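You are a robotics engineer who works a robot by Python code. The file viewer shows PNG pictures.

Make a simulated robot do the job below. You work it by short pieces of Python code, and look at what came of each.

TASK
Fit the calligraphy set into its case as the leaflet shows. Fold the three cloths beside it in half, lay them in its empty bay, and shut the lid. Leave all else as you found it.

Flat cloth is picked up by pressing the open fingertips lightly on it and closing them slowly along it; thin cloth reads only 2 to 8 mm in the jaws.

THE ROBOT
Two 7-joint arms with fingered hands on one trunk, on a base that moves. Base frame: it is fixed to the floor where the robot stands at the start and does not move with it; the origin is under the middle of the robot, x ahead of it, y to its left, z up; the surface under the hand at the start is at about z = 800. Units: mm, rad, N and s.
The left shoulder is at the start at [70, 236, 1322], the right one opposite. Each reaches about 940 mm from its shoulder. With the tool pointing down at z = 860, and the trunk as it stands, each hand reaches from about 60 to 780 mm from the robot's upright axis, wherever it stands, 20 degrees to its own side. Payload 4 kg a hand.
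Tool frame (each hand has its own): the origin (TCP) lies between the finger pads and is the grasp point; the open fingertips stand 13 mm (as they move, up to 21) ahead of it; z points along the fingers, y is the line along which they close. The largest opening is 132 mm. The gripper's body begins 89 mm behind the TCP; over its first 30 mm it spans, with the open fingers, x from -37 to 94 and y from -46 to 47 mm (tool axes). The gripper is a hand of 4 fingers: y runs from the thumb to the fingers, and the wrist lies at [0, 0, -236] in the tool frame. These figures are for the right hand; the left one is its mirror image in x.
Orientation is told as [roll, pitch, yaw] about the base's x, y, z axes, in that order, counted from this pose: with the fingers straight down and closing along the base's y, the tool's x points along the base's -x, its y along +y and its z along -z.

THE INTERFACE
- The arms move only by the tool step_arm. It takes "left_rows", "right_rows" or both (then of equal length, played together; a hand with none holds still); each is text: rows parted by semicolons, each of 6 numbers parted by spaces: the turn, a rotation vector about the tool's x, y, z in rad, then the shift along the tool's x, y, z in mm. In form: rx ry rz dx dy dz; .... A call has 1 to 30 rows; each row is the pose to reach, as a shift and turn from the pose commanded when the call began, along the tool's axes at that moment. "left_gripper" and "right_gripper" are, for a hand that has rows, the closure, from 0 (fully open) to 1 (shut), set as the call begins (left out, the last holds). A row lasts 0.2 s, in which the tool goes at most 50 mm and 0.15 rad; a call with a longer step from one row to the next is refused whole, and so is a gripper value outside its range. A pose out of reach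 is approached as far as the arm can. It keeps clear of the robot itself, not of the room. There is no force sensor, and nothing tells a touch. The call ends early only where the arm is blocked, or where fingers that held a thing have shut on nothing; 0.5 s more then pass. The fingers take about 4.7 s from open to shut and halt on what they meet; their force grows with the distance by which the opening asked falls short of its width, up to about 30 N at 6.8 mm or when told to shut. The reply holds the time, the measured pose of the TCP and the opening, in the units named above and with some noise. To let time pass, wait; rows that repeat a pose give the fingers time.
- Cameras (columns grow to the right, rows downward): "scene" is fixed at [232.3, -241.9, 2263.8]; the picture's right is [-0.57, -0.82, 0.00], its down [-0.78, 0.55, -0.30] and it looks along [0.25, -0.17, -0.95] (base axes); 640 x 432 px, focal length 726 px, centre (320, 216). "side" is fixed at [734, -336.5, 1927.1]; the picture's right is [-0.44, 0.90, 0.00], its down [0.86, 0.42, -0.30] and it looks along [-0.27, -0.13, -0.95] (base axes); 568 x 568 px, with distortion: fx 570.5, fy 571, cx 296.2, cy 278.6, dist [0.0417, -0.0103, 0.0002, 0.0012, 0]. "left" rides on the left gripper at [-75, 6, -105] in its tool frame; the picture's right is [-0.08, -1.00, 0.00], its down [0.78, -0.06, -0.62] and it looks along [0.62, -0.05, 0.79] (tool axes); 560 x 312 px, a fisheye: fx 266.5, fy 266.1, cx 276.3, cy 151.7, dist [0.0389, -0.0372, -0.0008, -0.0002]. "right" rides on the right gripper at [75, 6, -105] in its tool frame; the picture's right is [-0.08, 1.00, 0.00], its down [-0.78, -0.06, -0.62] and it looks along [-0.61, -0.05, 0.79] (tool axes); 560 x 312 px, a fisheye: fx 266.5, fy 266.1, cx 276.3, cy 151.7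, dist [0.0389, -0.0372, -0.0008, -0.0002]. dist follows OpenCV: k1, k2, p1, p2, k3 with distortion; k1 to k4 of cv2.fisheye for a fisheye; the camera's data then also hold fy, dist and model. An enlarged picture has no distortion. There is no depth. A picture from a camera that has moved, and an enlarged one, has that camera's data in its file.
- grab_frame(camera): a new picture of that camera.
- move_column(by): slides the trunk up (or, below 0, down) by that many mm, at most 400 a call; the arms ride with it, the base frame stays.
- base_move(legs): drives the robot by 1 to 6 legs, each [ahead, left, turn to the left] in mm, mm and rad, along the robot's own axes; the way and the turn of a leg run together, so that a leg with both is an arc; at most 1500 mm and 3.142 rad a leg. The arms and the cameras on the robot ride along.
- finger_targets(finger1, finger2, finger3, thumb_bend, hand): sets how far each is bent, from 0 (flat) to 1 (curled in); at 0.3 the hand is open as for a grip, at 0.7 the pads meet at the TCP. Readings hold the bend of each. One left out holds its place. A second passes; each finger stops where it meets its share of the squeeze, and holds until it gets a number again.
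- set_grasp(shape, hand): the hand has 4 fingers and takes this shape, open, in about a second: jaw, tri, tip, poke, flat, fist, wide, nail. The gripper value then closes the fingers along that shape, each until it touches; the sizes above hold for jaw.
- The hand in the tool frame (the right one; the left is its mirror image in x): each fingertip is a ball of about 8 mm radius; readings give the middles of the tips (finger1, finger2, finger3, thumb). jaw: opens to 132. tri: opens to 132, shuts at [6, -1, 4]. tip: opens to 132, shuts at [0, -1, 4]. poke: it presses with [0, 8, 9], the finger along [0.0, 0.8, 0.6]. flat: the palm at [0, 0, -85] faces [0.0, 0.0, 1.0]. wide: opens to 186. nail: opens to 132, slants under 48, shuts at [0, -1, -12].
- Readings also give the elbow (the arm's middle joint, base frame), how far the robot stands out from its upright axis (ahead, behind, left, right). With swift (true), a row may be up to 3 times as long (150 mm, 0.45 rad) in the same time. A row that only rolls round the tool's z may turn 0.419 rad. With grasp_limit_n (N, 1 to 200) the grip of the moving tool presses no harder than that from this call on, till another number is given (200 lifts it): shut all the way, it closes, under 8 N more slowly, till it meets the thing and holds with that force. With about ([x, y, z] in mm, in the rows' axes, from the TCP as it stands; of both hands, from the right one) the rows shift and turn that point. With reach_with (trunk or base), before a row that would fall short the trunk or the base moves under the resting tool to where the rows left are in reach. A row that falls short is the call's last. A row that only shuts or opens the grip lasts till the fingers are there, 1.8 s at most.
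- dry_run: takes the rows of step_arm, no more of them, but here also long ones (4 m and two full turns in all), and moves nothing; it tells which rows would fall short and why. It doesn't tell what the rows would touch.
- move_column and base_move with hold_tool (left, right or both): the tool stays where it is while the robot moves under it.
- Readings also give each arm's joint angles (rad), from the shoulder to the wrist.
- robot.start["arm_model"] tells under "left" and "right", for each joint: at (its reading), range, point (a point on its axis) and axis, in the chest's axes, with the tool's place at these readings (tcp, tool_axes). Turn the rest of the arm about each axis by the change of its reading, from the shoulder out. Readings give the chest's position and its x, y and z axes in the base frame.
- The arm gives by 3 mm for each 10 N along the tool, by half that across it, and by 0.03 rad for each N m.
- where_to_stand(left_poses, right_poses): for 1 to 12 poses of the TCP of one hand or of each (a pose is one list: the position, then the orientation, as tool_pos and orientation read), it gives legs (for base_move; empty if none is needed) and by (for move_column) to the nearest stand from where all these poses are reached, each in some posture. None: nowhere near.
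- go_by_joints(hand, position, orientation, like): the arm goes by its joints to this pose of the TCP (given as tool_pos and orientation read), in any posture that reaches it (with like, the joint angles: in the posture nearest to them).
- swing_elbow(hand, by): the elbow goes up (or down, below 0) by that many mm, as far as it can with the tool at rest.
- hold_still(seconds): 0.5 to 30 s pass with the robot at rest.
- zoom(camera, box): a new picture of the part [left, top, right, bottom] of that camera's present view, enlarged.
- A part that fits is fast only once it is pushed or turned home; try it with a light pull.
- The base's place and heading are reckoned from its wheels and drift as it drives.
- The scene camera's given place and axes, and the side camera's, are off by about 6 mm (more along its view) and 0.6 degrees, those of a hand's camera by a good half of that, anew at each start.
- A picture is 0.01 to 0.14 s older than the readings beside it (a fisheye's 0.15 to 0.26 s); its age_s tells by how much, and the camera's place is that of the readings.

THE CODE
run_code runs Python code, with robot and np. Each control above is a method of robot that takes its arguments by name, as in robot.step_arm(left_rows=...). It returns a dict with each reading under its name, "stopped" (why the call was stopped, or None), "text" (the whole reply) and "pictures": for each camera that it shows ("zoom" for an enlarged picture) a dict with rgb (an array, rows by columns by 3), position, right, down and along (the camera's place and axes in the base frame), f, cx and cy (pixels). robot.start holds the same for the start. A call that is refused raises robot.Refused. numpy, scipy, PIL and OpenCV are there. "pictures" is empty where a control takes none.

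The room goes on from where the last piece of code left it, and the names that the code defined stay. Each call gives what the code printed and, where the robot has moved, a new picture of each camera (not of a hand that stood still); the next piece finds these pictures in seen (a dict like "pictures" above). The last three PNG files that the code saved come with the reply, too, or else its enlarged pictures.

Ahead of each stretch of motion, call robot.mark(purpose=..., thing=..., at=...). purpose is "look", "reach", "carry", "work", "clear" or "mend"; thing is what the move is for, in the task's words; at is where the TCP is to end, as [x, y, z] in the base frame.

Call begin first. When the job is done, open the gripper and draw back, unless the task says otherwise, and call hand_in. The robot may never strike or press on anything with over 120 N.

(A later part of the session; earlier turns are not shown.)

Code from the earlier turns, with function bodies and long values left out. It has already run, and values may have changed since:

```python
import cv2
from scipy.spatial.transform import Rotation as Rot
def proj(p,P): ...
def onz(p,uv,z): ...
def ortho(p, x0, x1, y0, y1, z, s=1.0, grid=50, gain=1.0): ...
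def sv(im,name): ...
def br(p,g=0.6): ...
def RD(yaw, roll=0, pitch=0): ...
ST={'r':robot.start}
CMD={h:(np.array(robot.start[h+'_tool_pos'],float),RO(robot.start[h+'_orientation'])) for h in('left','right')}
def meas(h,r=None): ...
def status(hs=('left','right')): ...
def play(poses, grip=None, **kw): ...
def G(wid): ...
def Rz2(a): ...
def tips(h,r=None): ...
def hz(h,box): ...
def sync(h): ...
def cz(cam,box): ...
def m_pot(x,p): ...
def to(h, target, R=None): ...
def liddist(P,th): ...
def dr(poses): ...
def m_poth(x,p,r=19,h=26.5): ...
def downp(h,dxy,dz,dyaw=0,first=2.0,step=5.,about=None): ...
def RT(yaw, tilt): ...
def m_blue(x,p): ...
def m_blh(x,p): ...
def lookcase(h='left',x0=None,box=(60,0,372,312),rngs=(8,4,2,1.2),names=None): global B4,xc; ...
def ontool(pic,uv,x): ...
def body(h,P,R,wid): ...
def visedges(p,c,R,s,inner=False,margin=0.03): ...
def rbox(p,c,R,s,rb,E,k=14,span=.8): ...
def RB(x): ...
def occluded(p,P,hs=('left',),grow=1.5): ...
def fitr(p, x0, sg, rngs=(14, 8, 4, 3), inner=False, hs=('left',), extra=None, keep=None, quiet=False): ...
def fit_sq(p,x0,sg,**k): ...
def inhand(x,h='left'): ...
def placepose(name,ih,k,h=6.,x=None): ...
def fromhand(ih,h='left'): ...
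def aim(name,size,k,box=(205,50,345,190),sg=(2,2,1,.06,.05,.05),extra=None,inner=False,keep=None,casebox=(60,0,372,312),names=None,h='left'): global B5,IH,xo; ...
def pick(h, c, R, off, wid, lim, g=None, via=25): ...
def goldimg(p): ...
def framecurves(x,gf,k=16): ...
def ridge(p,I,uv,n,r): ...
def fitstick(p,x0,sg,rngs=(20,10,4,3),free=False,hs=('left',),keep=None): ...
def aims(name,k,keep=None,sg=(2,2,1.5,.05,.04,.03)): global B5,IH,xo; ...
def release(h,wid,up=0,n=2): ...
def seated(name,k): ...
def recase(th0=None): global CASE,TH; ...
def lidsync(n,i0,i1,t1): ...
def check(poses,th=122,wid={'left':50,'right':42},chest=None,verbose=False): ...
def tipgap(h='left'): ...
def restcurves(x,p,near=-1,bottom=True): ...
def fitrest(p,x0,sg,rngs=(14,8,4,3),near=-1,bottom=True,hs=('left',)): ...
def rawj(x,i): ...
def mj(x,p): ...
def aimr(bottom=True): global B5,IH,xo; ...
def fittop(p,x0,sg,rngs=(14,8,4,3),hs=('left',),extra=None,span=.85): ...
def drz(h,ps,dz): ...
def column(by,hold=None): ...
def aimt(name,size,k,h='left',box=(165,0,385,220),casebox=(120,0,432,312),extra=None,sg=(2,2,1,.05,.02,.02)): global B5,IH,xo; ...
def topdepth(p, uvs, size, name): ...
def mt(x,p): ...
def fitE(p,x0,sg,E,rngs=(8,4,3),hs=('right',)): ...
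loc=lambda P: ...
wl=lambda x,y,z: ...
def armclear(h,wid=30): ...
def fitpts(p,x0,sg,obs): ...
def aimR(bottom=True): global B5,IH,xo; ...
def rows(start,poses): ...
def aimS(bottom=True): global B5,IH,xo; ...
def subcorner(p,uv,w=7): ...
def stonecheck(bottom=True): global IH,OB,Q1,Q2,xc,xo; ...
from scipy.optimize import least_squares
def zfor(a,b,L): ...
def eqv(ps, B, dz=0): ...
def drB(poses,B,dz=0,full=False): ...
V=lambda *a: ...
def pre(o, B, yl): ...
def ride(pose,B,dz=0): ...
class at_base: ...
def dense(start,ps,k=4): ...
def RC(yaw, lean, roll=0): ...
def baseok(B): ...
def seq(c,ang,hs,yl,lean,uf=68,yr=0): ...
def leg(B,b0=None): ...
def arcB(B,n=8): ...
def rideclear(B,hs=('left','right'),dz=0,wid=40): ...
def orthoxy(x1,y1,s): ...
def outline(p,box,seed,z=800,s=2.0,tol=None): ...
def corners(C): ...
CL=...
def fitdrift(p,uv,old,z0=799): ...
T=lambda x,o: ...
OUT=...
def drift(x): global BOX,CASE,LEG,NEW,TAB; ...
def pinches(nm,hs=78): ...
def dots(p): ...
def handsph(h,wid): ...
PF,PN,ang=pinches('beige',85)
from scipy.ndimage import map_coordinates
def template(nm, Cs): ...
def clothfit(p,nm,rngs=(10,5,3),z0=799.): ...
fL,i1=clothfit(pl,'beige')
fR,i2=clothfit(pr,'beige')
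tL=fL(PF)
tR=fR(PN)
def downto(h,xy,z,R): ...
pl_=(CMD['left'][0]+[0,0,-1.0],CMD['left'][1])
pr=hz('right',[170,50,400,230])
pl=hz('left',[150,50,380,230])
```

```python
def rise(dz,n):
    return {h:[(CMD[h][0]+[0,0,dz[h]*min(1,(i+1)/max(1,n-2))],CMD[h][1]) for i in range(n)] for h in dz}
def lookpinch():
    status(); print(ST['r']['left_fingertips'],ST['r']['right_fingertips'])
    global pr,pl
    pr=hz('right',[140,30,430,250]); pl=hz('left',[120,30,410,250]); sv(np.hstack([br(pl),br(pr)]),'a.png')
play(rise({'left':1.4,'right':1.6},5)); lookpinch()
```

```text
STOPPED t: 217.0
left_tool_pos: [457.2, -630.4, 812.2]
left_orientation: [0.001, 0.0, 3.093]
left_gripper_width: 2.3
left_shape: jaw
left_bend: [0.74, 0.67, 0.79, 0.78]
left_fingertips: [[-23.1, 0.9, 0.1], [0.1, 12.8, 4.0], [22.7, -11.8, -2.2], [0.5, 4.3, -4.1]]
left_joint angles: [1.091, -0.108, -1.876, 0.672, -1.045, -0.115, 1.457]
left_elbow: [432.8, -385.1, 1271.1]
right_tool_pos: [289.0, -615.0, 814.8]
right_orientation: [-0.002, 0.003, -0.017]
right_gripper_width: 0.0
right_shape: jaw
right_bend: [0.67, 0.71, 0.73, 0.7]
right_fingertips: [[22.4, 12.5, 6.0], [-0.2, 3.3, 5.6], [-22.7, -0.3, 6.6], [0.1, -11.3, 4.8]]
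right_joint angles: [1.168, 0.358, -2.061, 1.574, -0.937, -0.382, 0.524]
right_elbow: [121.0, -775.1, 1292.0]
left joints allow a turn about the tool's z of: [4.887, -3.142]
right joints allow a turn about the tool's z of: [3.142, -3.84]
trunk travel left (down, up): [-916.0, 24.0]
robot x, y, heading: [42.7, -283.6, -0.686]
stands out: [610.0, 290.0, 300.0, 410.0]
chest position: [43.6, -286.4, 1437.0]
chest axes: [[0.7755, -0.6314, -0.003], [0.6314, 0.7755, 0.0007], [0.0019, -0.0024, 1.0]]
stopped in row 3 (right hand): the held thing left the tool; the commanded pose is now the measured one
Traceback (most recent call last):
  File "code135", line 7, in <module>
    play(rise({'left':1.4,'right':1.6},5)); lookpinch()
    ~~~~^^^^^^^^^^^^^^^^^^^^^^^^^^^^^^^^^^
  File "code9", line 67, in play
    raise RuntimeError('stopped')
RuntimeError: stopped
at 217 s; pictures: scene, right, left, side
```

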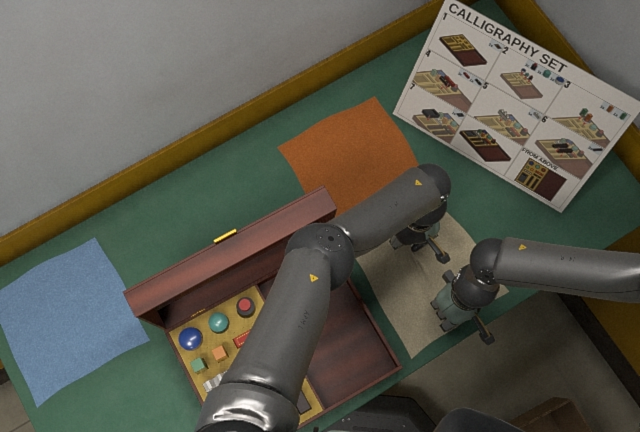

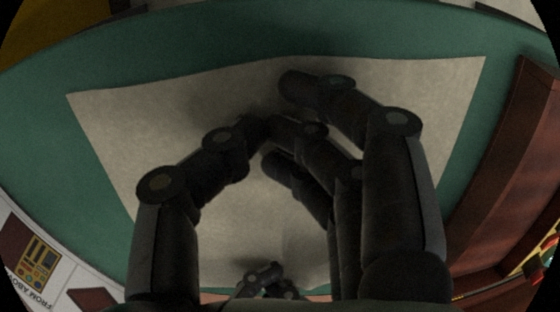

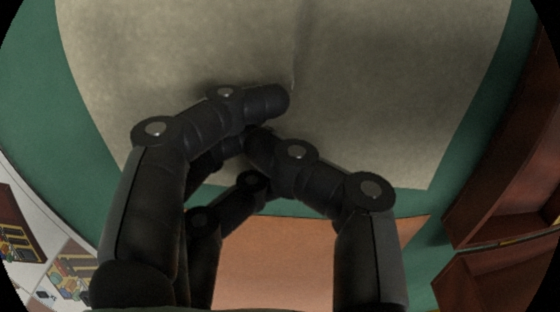

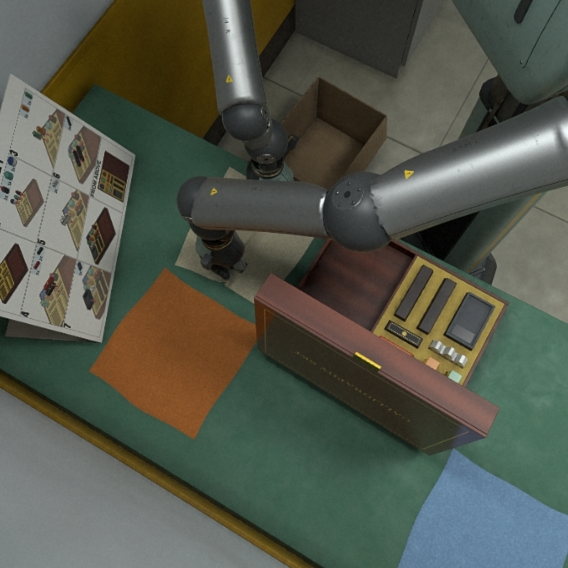

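```python
pr=hz('right',[190,50,370,220]); pl=hz('left',[170,50,350,220]); sv(np.hstack([br(pl,.45),br(pr,.45)]),'a.png')
A=cz('side',[160,150,340,320]); B_=cz('scene',[335,190,520,365]); sv(br(A,.7),'b.png'); sv(br(B_,.7),'c.png')
pr=hz('right',[230,240,330,312]); 
```

```text
at 220 s; pictures: a.png, b.png, c.png
```

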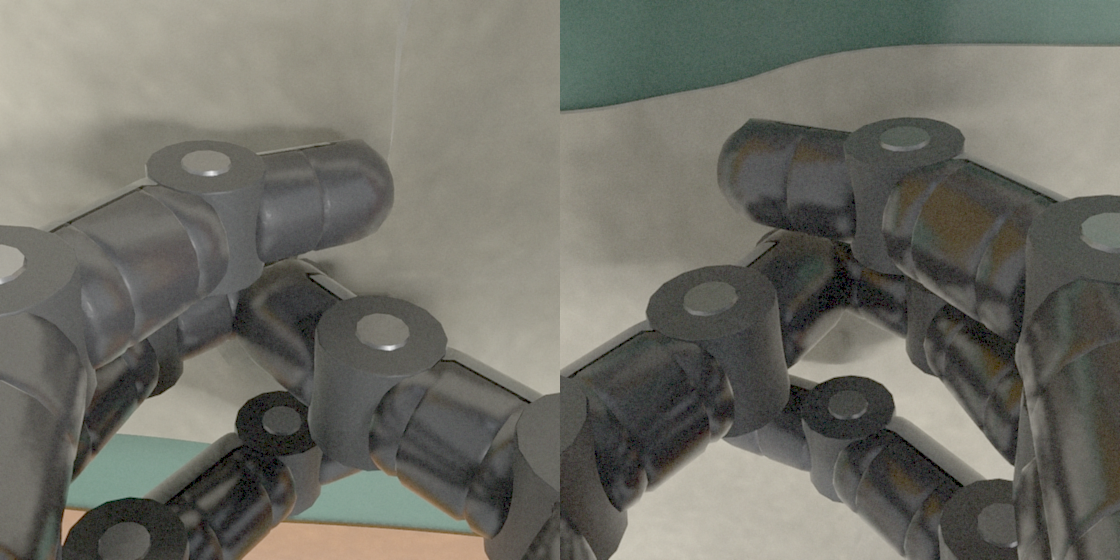

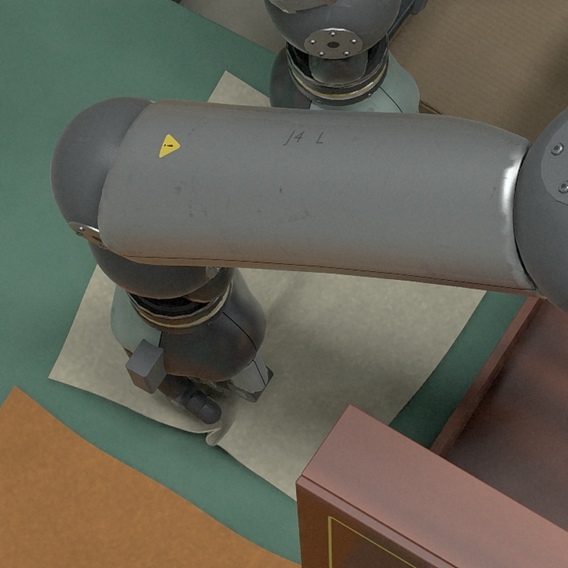

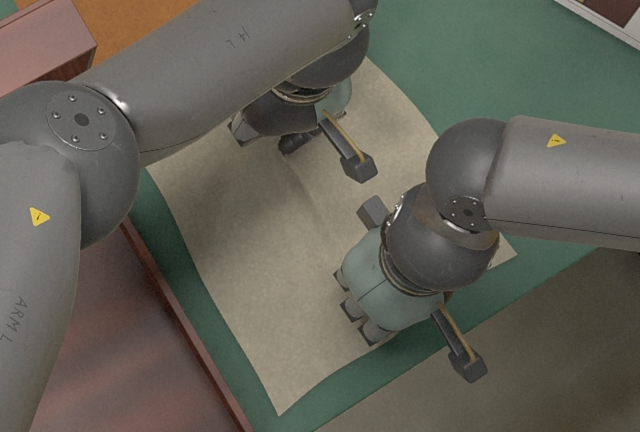

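```python
for h in CMD: CMD[h]=meas(h)
robot.mark(purpose='mend',thing='beige cloth',at=[float(x) for x in CMD['left'][0]+[0,0,16]])
play({h:[(CMD[h][0]+[0,0,z],CMD[h][1]) for z in(6,16)] for h in CMD},{'left':G(20),'right':G(20)})
for h in('left','right'): ST['r']=robot.set_grasp(shape='tip',hand=h)
status(); print(ST['r']['left_fingertips'],ST['r']['right_fingertips'],ST['r']['left_bend'])
pr=hz('right',[60,0,500,312]); pl=hz('left',[60,0,500,312]); sv(np.hstack([br(pl),br(pr)]),'a.png')
A=cz('side',[160,150,340,320]); B_=cz('scene',[335,190,520,365]); sv(br(A,.7),'b.png'); sv(br(B_,.7),'c.png')
```

```text
left [ 457.8 -630.4  827.3] [1.000e-01 0.000e+00 1.772e+02] w 131.3 err [ 0.6  0.  -0.9] [0. 0. 0.] elbow [446.9, -379.8, 1278.9] q [1.119, -0.07, -1.848, 0.761, -1.077, -0.145, 1.492]
right [ 288.7 -614.7  829.7] [ 0.   0.2 -1. ] w 132.1 err [-0.3  0.3 -1.1] [ 0.1 -0.  -0. ] elbow [119.1, -780.1, 1300.0] q [1.19, 0.374, -2.046, 1.625, -0.97, -0.386, 0.553]
t 223.2 chest [44.7, -287.4, 1436.7] base [42.7, -283.7, -0.686] stopped None
[[-22.9, 103.0, -11.6], [-0.3, 74.1, 6.0], [22.8, 103.2, -11.9], [0.2, -75.0, 2.6]] [[22.8, 94.1, -5.3], [-0.3, 72.8, 6.5], [-23.5, 93.4, -5.2], [0.0, -72.8, 4.6]] [0.0, 0.3, 0.0, 0.31]
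at 223 s; pictures: scene, right, left, side, a.png, b.png, c.png
```

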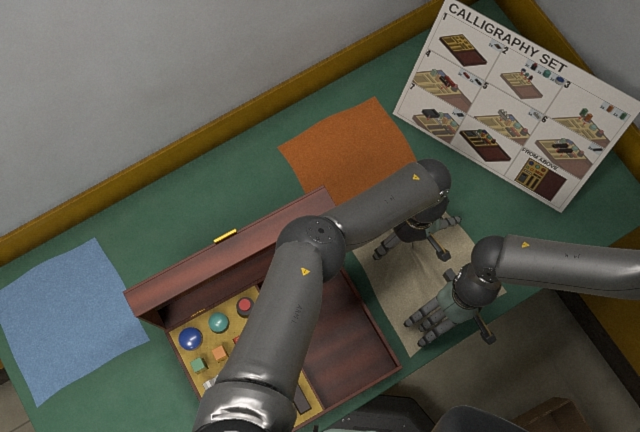

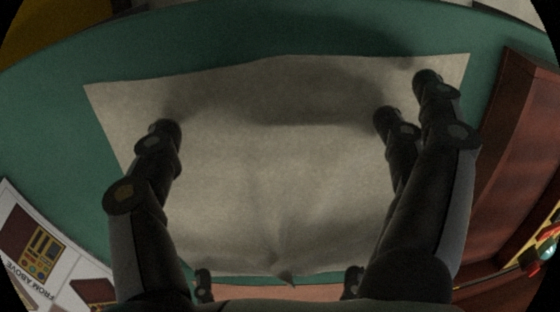

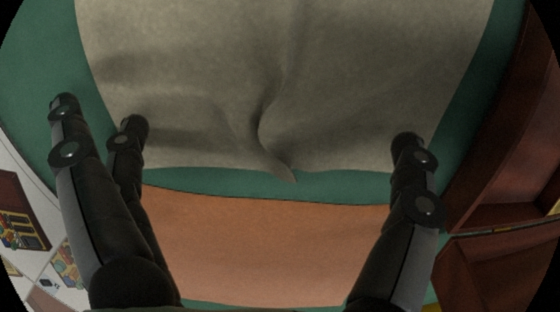

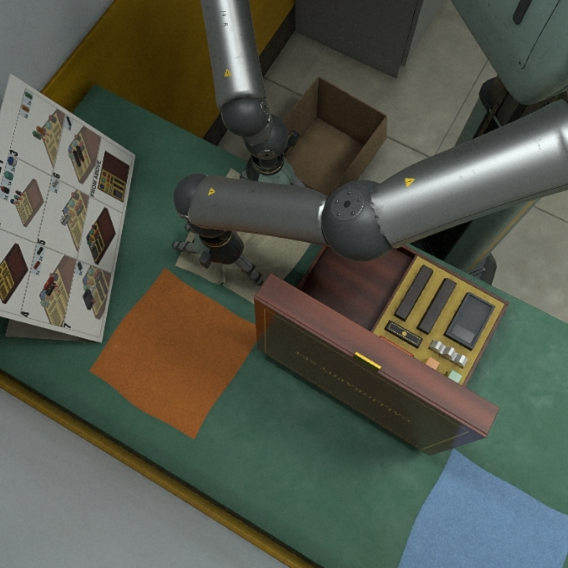

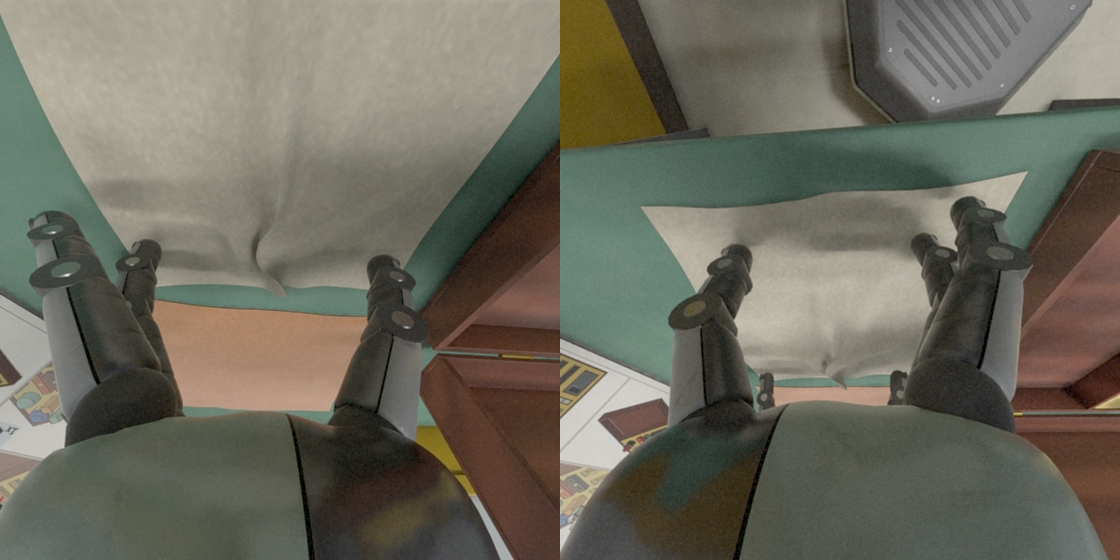

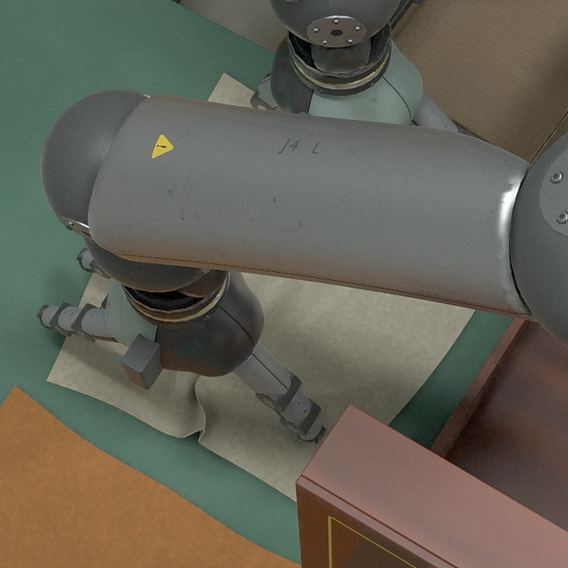

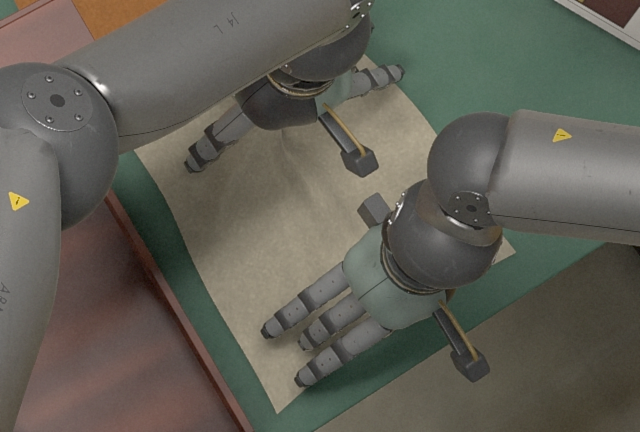

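```python
pr=hz('right',[30,0,530,312]); pl=hz('left',[30,0,530,312])
i1=ortho(pl,230,540,-780,-460,796.6,s=2,grid=20,gain=1.7); i2=ortho(pr,230,540,-780,-460,799.3,s=2,grid=20,gain=1.9)
for im,h in((i1,'left'),(i2,'right')):
    p=meas(h)[0]; cv2.circle(im,(int((-460-p[1])*2),int((540-p[0])*2)),4,(255,0,0),-1)
sv(np.hstack([i1,i2]),'a.png')
def sides(p,z,x0,yc,half=8):
    # where the cloth meets the green table on both sides, along y at x0
    ys=np.arange(yc-160,yc+160,0.5); o=[]
    for x_ in np.arange(x0-half,x0+half+1,4):
        uv=proj(p,np.c_[np.full(len(ys),x_),ys,np.full(len(ys),z)]); f=cv2.GaussianBlur(p['rgb'].astype(np.float32),(0,0),1)
        c=np.stack([map_coordinates(f[...,k],uv[:,::-1].T,order=1) for k in range(3)],1); c=c/(c.sum(1,keepdims=True)+1e-3)
        g=(c[:,1]>0.375)&(c[:,0]<0.29)&(c[:,2]<0.38); m=len(ys)//2
        a=np.where(g[:m])[0]; b=np.where(g[m:])[0]
        o.append((ys[a.max()] if len(a) else np.nan,ys[m+b.min()] if len(b) else np.nan))
    o=np.array(o); r=np.nanmedian(o,0); print('x',x0,'edges',r,'width',r[1]-r[0],'mid',r.mean()); return r
for x_ in(380,410,440,458): sides(pl,796.6,x_,-630)
for x_ in(265,289,320,380): sides(pr,799.3,x_,-618)
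```

```text
x 380 edges [-748.5 -503. ] width 245.5 mid -625.75
x 410 edges [-748. -509.] width 239.0 mid -628.5
x 440 edges [-745.  -515.5] width 229.5 mid -630.25
x 458 edges [-742.  -518.5] width 223.5 mid -630.25
x 265 edges [-738.5 -488. ] width 250.5 mid -613.25
x 289 edges [-738. -488.] width 250.0 mid -613.0
x 320 edges [-739. -473.] width 266.0 mid -606.0
code138:15: RuntimeWarning: All-NaN slice encountered
  o=np.array(o); r=np.nanmedian(o,0); print('x',x0,'edges',r,'width',r[1]-r[0],'mid',r.mean()); return r
x 380 edges [nan nan] width nan mid nan
at 223 s; pictures: a.png
```

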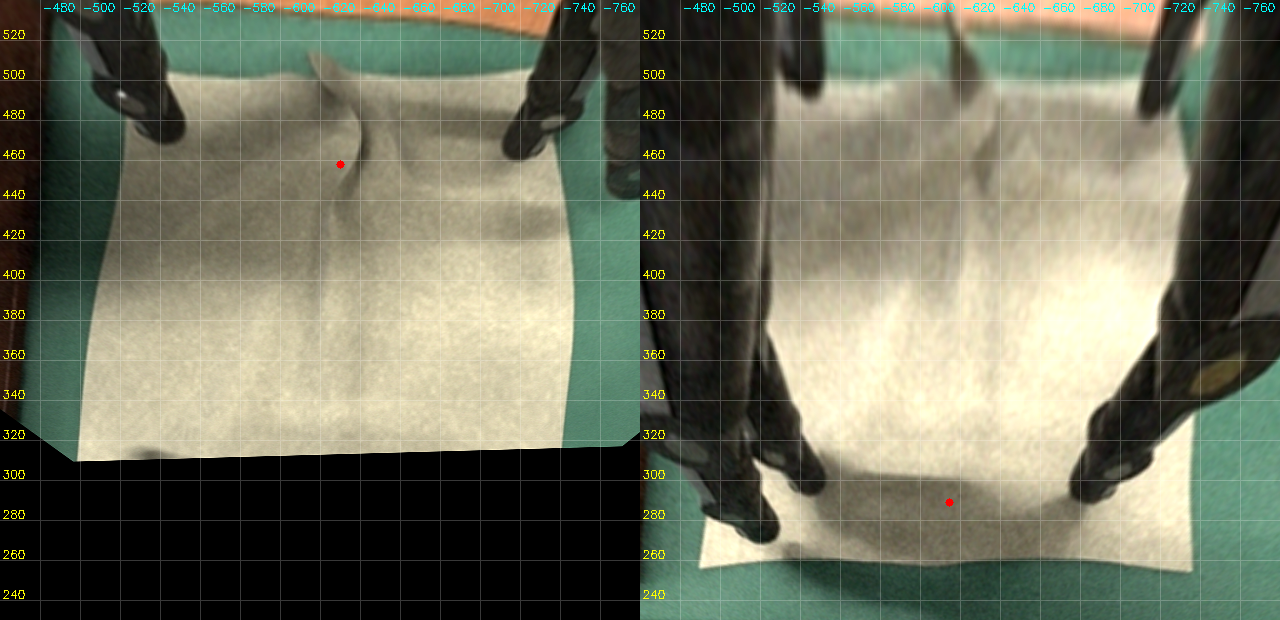

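```python
def Rp(yaw,dth): # dth>0 lowers the thumb
    return RD(yaw)@Rot.from_euler('x',-dth,degrees=True).as_matrix()
print((Rp(0,1)@V(0,-43,0)).round(2))
tg={'left':(V(458,-631,811.2),Rp(177,0.7)),'right':(V(293,-612.5,812.2),Rp(-1.5,0.4))}
o={}
for h,(t,R) in tg.items():
    pre=dense(CMD[h],[(t+[0,0,6],R)],12); o[h]=pre+[(t+[0,0,z],R) for z in(3.5,1.5,0)]
robot.mark(purpose='reach',thing='beige cloth',at=[458.,-631.,811.])
play(o,{'left':G(52),'right':G(72)}); lookpinch()
```

```text
[  0.   -42.99  -0.75]
left [ 458.8 -631.2  812.3] [  0.6   0.2 177.2] w 52.0 err [ 0.8 -0.2  1.1] [ 0.1 -0.2  0.2] elbow [436.0, -382.9, 1270.1] q [1.089, -0.096, -1.864, 0.688, -1.038, -0.133, 1.454]
right [ 292.8 -611.7  812.9] [ 0.6 -0.1 -1.5] w 71.5 err [-0.2  0.8  0.7] [ 0.2 -0.1  0. ] elbow [120.0, -773.1, 1289.0] q [1.157, 0.356, -2.049, 1.562, -0.93, -0.377, 0.517]
t 226.7 chest [43.7, -286.4, 1436.9] base [42.7, -283.7, -0.686] stopped None
[[-22.9, 103.0, -11.6], [-0.3, 33.6, 5.1], [23.3, 103.1, -13.0], [0.1, -34.8, 3.9]] [[23.2, 103.0, -12.5], [0.0, 43.4, 4.8], [-23.1, 98.6, -9.0], [-0.7, -46.3, 5.0]]
at 227 s; pictures: scene, right, left, side, a.png
```

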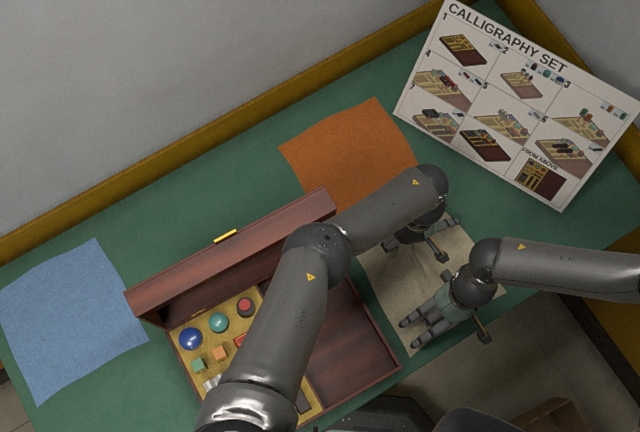

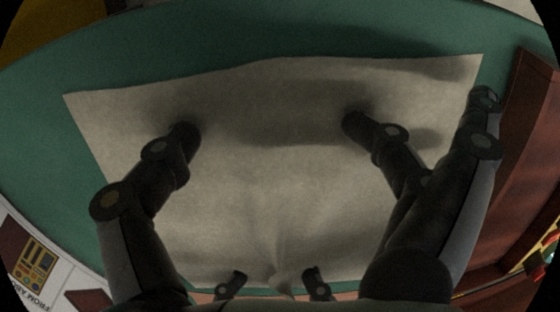

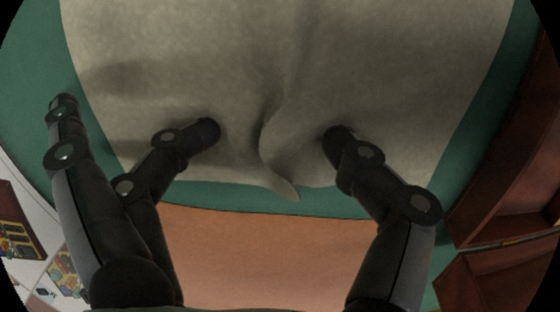

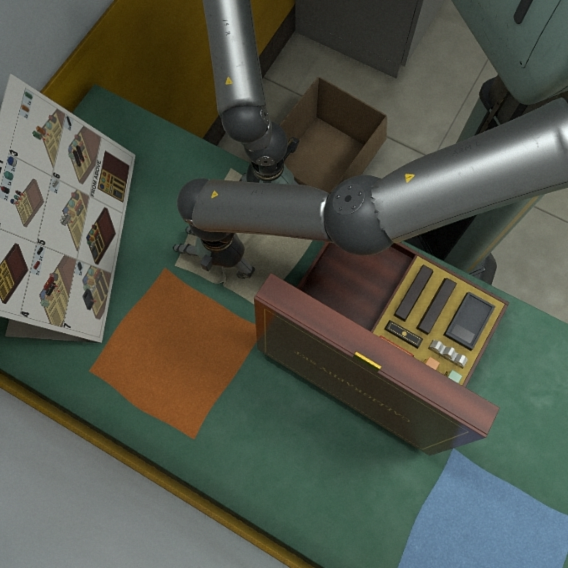

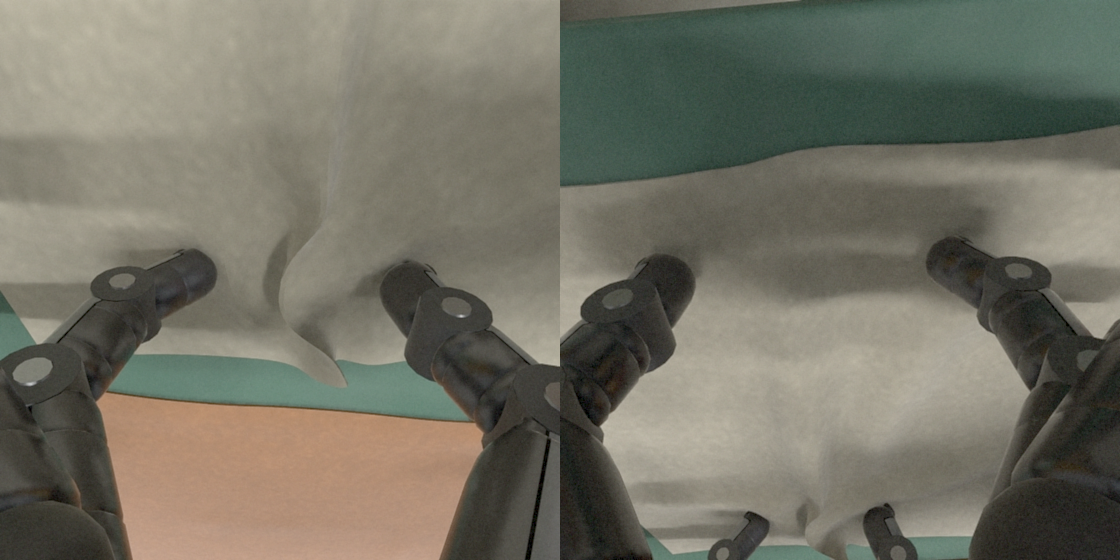

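```python
robot.mark(purpose='work',thing='beige cloth',at=[458.,-631.,811.])
o={'left':[(CMD['left'][0]+[0,0,-0.6],CMD['left'][1])]*12,'right':[(CMD['right'][0]+[0,0,-1.1],CMD['right'][1])]*12}
try: play(o,{'left':1.0,'right':1.0})
except RuntimeError: pass
lookpinch()
```

```text
left [ 458.5 -630.6  812. ] [  0.5   0.2 177.2] w 13.8 err [0.5 0.4 1.4] [ 0.2 -0.2  0.2] elbow [434.8, -383.1, 1270.0] q [1.087, -0.098, -1.866, 0.681, -1.038, -0.129, 1.45]
right [ 292.3 -611.7  813.1] [ 0.3  0.  -1.4] w 13.0 err [-0.7  0.8  2. ] [-0.1  0.   0.1] elbow [121.0, -773.1, 1288.9] q [1.157, 0.353, -2.049, 1.56, -0.935, -0.379, 0.52]
t 229.6 chest [43.3, -285.6, 1437.0] base [42.7, -283.6, -0.686] stopped None
[[-22.5, 86.8, 0.0], [-0.1, -2.3, -3.3], [22.6, 87.1, 0.1], [0.1, -17.7, 2.5]] [[23.0, 77.7, 4.7], [-0.3, 0.9, -2.0], [-23.3, 85.9, 1.0], [0.2, -15.7, 2.8]]
at 230 s; pictures: scene, right, left, side, a.png
```

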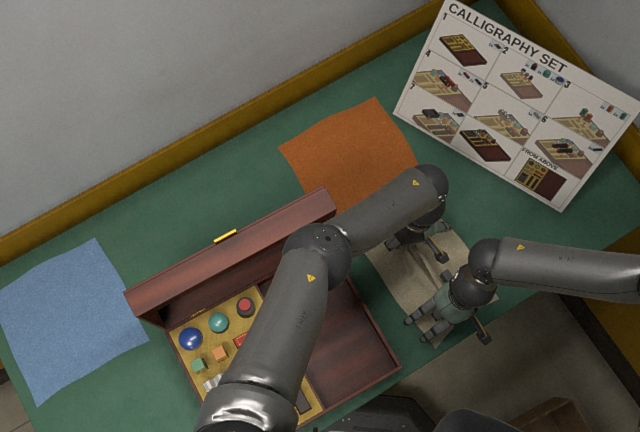

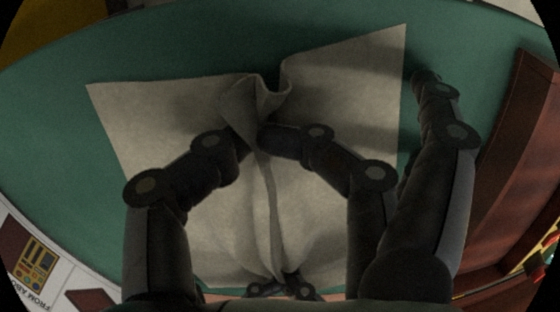

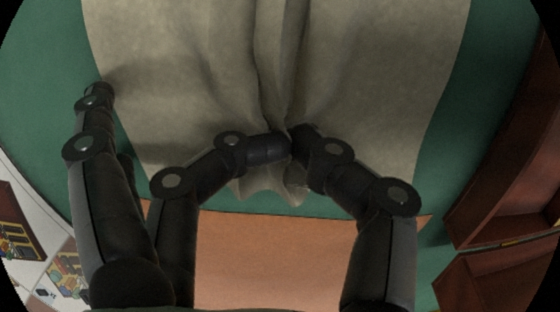

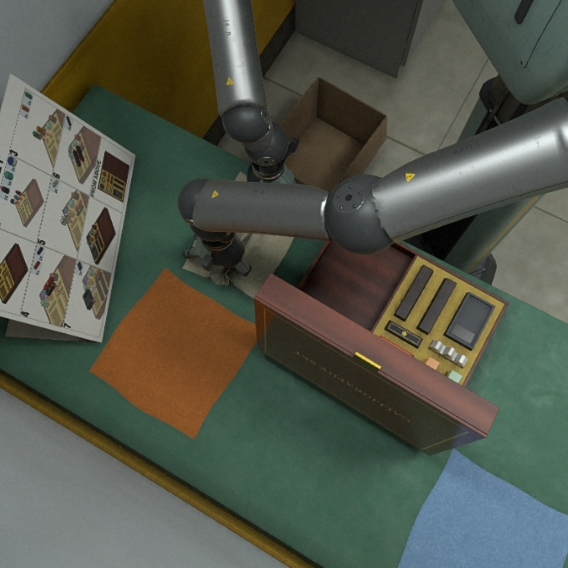

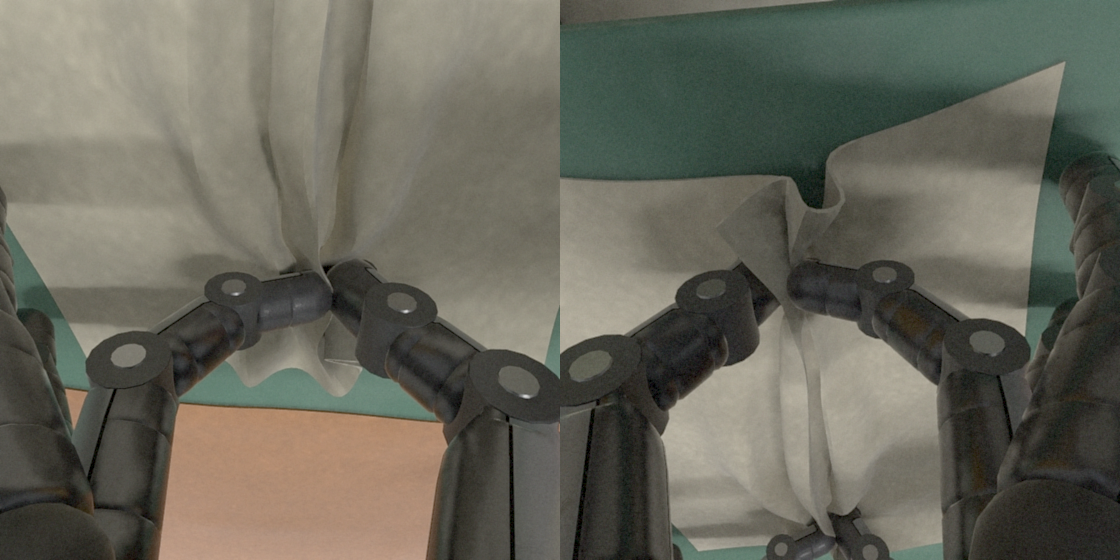

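```python
pr=hz('right',[30,0,530,312]); pl=hz('left',[30,0,530,312])
i1=ortho(pl,230,540,-780,-460,796.6,s=2,grid=20,gain=1.7); i2=ortho(pr,230,540,-780,-460,799.3,s=2,grid=20,gain=1.9)
for im,h in((i1,'left'),(i2,'right')):
    t=tips(h); print(h,t.round(1).tolist())
    for p in t[[1,3]]: cv2.circle(im,(int((-460-p[1])*2),int((540-p[0])*2)),4,(255,0,0),-1)
sv(np.hstack([i1,i2]),'a.png')
for x_ in(380,410,440,458): sides(pl,796.6,x_,-630)
for x_ in(270,292): sides(pr,799.3,x_,-618)
a=hz('right',[200,50,330,180]); b=hz('left',[220,90,350,220]); sv(np.hstack([br(b,.5),br(a,.5)]),'b.png'); print(ST['r']['left_bend'],ST['r']['right_bend'])
```

```text
left [[431.8, -716.2, 812.7], [458.5, -628.3, 815.3], [476.8, -718.7, 812.8], [459.5, -612.9, 809.3]]
right [[271.2, -533.4, 808.8], [292.6, -610.8, 815.1], [317.7, -526.4, 812.5], [291.7, -627.4, 810.2]]
x 380 edges [-730.5 -535. ] width 195.5 mid -632.75
x 410 edges [-730. -536.] width 194.0 mid -633.0
x 440 edges [-746. -539.] width 207.0 mid -642.5
x 458 edges [-756.  -539.5] width 216.5 mid -647.75
x 270 edges [-717.  -609.5] width 107.5 mid -663.25
x 292 edges [-718. -538.] width 180.0 mid -628.0
[0.18, 0.76, 0.17, 0.64] [0.27, 0.75, 0.17, 0.66]
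at 230 s; pictures: a.png, b.png
```

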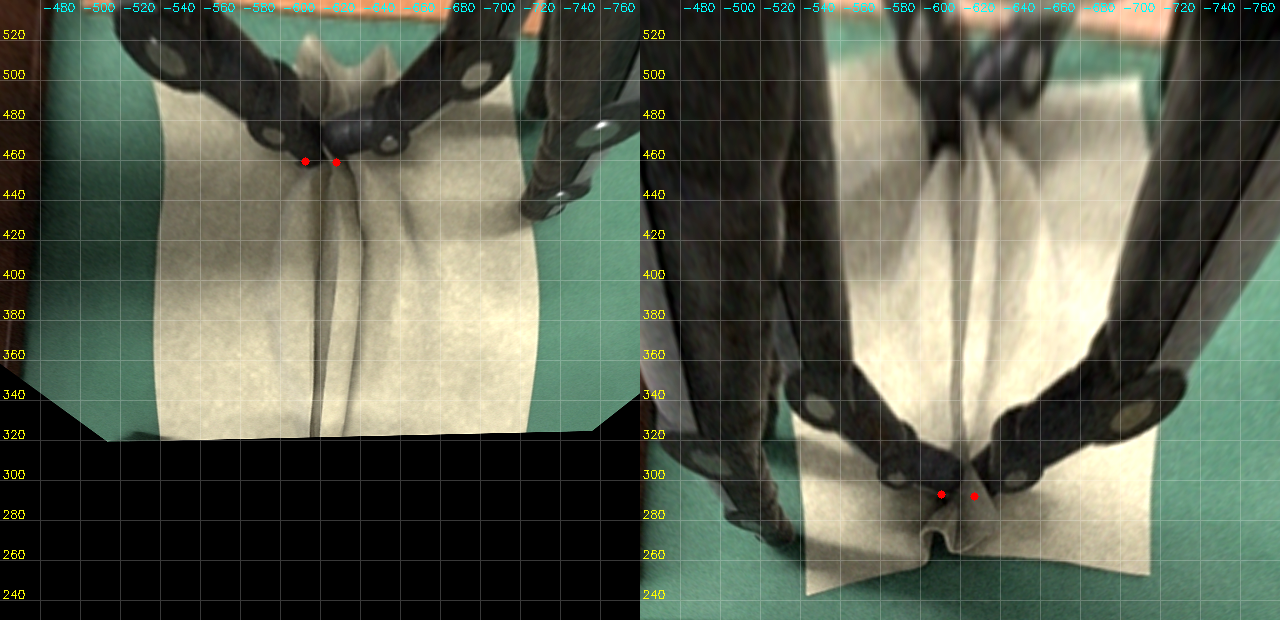

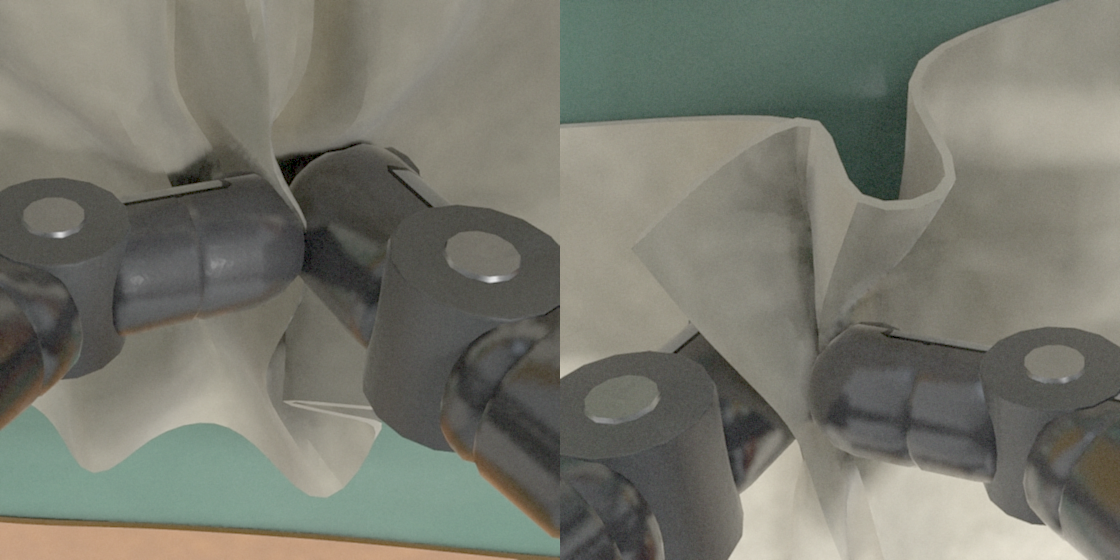

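```python
robot.mark(purpose='mend',thing='beige cloth',at=[458.,-631.,811.])
o={h:[CMD[h]]*16 for h in CMD}
try: play(o,{'left':G(96),'right':G(96)})
except RuntimeError: pass
lookpinch()
def plan():
    global pr,pl
    pr=hz('right',[30,0,530,312]); pl=hz('left',[30,0,530,312]); c=(meas('left')[0]+meas('right')[0])/2; x0,y0=round(c[0],-1),round(c[1],-1)
    i1=ortho(pl,x0-160,x0+160,y0-160,y0+160,796.6,s=2,grid=20,gain=1.7); i2=ortho(pr,x0-160,x0+160,y0-160,y0+160,799.3,s=2,grid=20,gain=1.9)
    for im,h in((i1,'left'),(i2,'right')):
        for p in tips(h)[[1,3]]: cv2.circle(im,(int((y0+160-p[1])*2),int((x0+160-p[0])*2)),4,(255,0,0),-1)
    sv(np.hstack([i1,i2]),'b.png')
plan()
```

```text
left [ 458.5 -629.9  812.4] [  0.3   0.2 177.2] w 30.4 err [0.5 1.1 1.8] [ 0.4 -0.2  0.2] elbow [433.8, -383.9, 1270.0] q [1.087, -0.103, -1.866, 0.674, -1.044, -0.127, 1.45]
right [ 292.6 -610.   812.5] [ 0.6 -0.1 -1.4] w 93.1 err [-0.4  2.5  1.4] [ 0.2 -0.1  0.1] elbow [120.9, -772.9, 1288.0] q [1.155, 0.353, -2.049, 1.559, -0.93, -0.375, 0.515]
t 234.3 chest [43.4, -285.2, 1437.0] base [42.7, -283.6, -0.684] stopped None
[[-22.3, 97.3, -6.8], [0.4, 22.2, 4.1], [22.9, 101.6, -10.8], [0.4, -23.8, 2.7]] [[22.6, 103.2, -12.2], [-0.6, 54.4, 5.2], [-23.0, 101.4, -12.2], [-0.2, -54.2, 4.8]]
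at 234 s; pictures: scene, right, left, side, a.png, b.png
```

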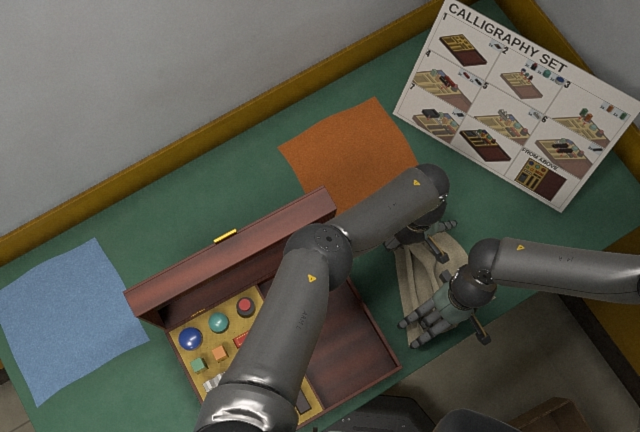

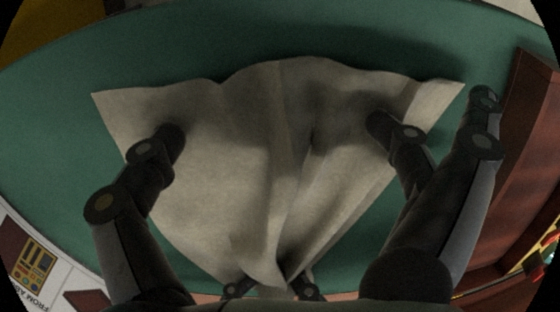

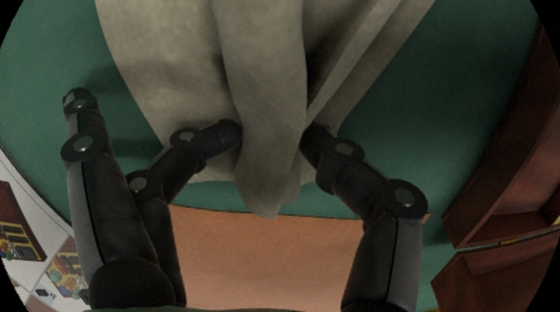

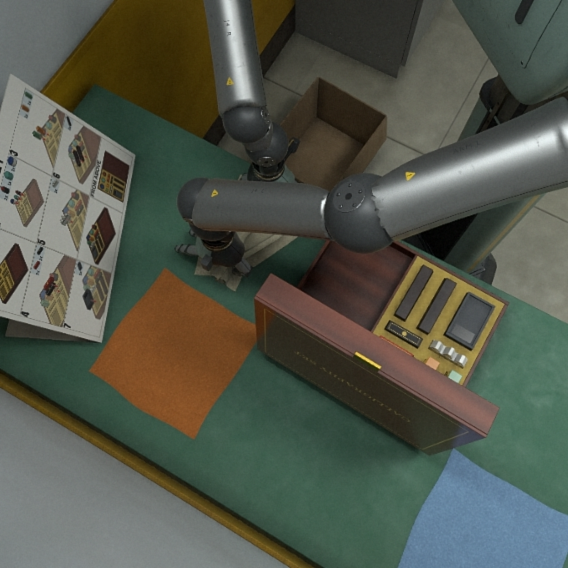

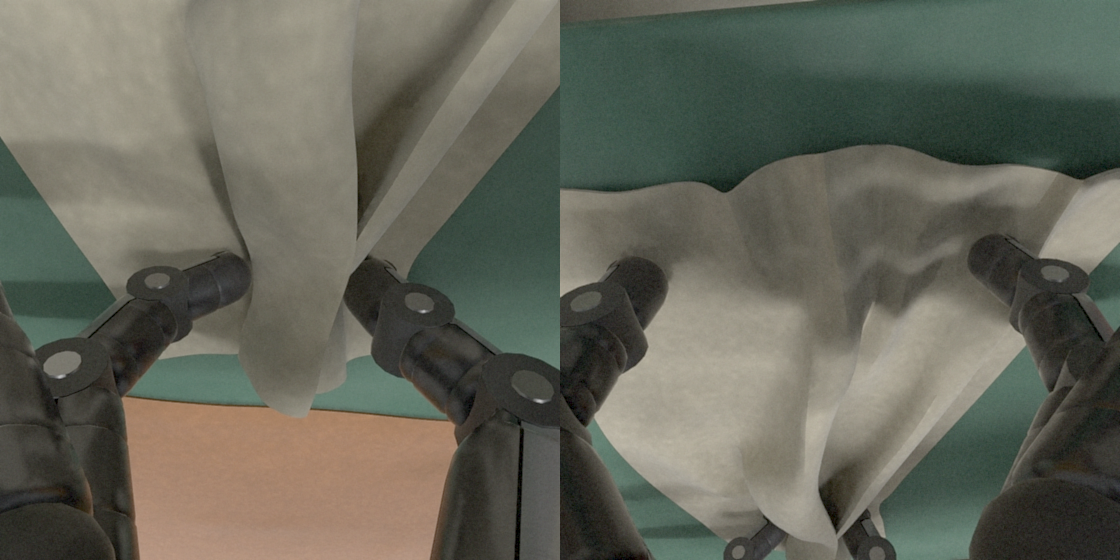

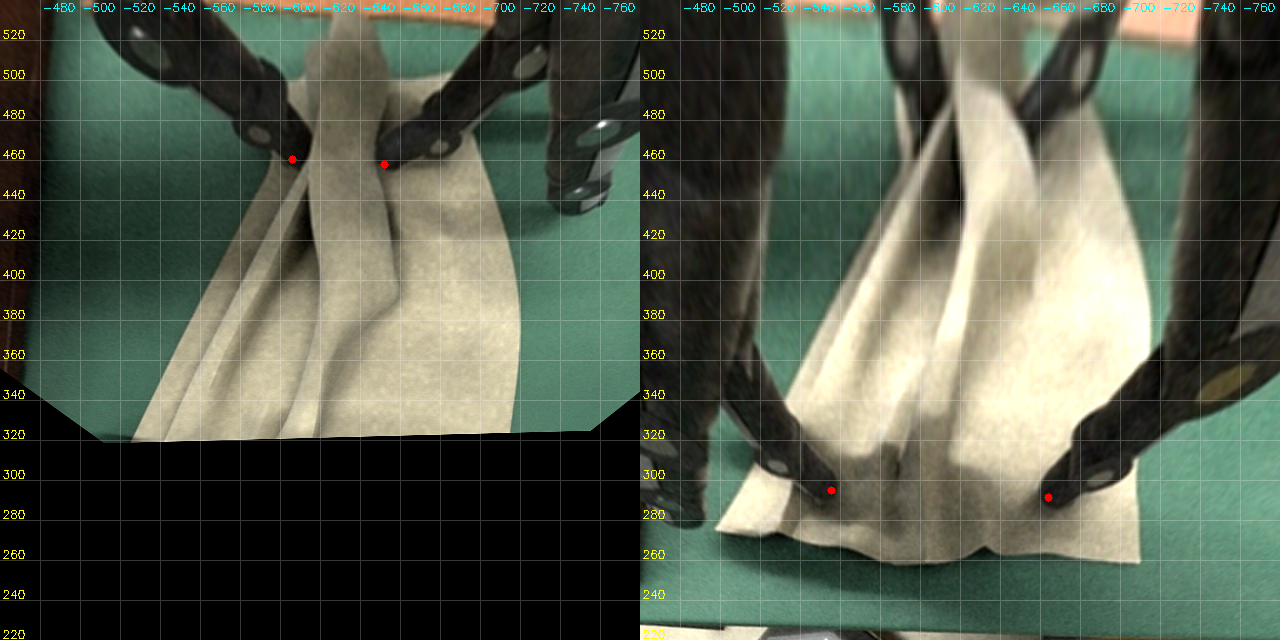

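```python
print(ST['r']['text']); print(G(96))
r=robot.grab_frame(camera='left'); print(r['text'])
A=cz('side',[160,150,340,320]); B_=cz('scene',[335,190,520,365]); sv(br(A,.7),'b.png'); sv(br(B_,.7),'c.png'); sv(r['pictures']['left']['rgb'],'a.png')
```

```text
t: 234.3
left_tool_pos: [458.5, -629.9, 812.4]
left_orientation: [0.005, 0.004, 3.093]
left_gripper_width: 30.4
left_shape: tip
left_bend: [0.06, 0.61, 0.03, 0.62]
left_fingertips: [[-22.3, 97.3, -6.8], [0.4, 22.2, 4.1], [22.9, 101.6, -10.8], [0.4, -23.8, 2.7]]
left_joint angles: [1.087, -0.103, -1.866, 0.674, -1.044, -0.127, 1.45]
left_elbow: [433.8, -383.9, 1270.0]
right_tool_pos: [292.6, -610.0, 812.5]
right_orientation: [0.011, -0.002, -0.025]
right_gripper_width: 93.1
right_shape: tip
right_bend: [0.01, 0.41, 0.02, 0.42]
right_fingertips: [[22.6, 103.2, -12.2], [-0.6, 54.4, 5.2], [-23.0, 101.4, -12.2], [-0.2, -54.2, 4.8]]
right_joint angles: [1.155, 0.353, -2.049, 1.559, -0.93, -0.375, 0.515]
right_elbow: [120.9, -772.9, 1288.0]
left joints allow a turn about the tool's z of: [4.887, -3.142]
right joints allow a turn about the tool's z of: [5.934, -3.84]
trunk travel left (down, up): [-916.0, 24.0]
robot x, y, heading: [42.7, -283.6, -0.684]
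stands out: [640.0, 290.0, 300.0, 410.0]
chest position: [43.4, -285.2, 1437.0]
chest axes: [[0.7755, -0.6313, -0.0023], [0.6313, 0.7755, 0.0002], [0.0017, -0.0016, 1.0]]
0.2727272727272727
taken
at 234 s; pictures: b.png, c.png, a.png
```

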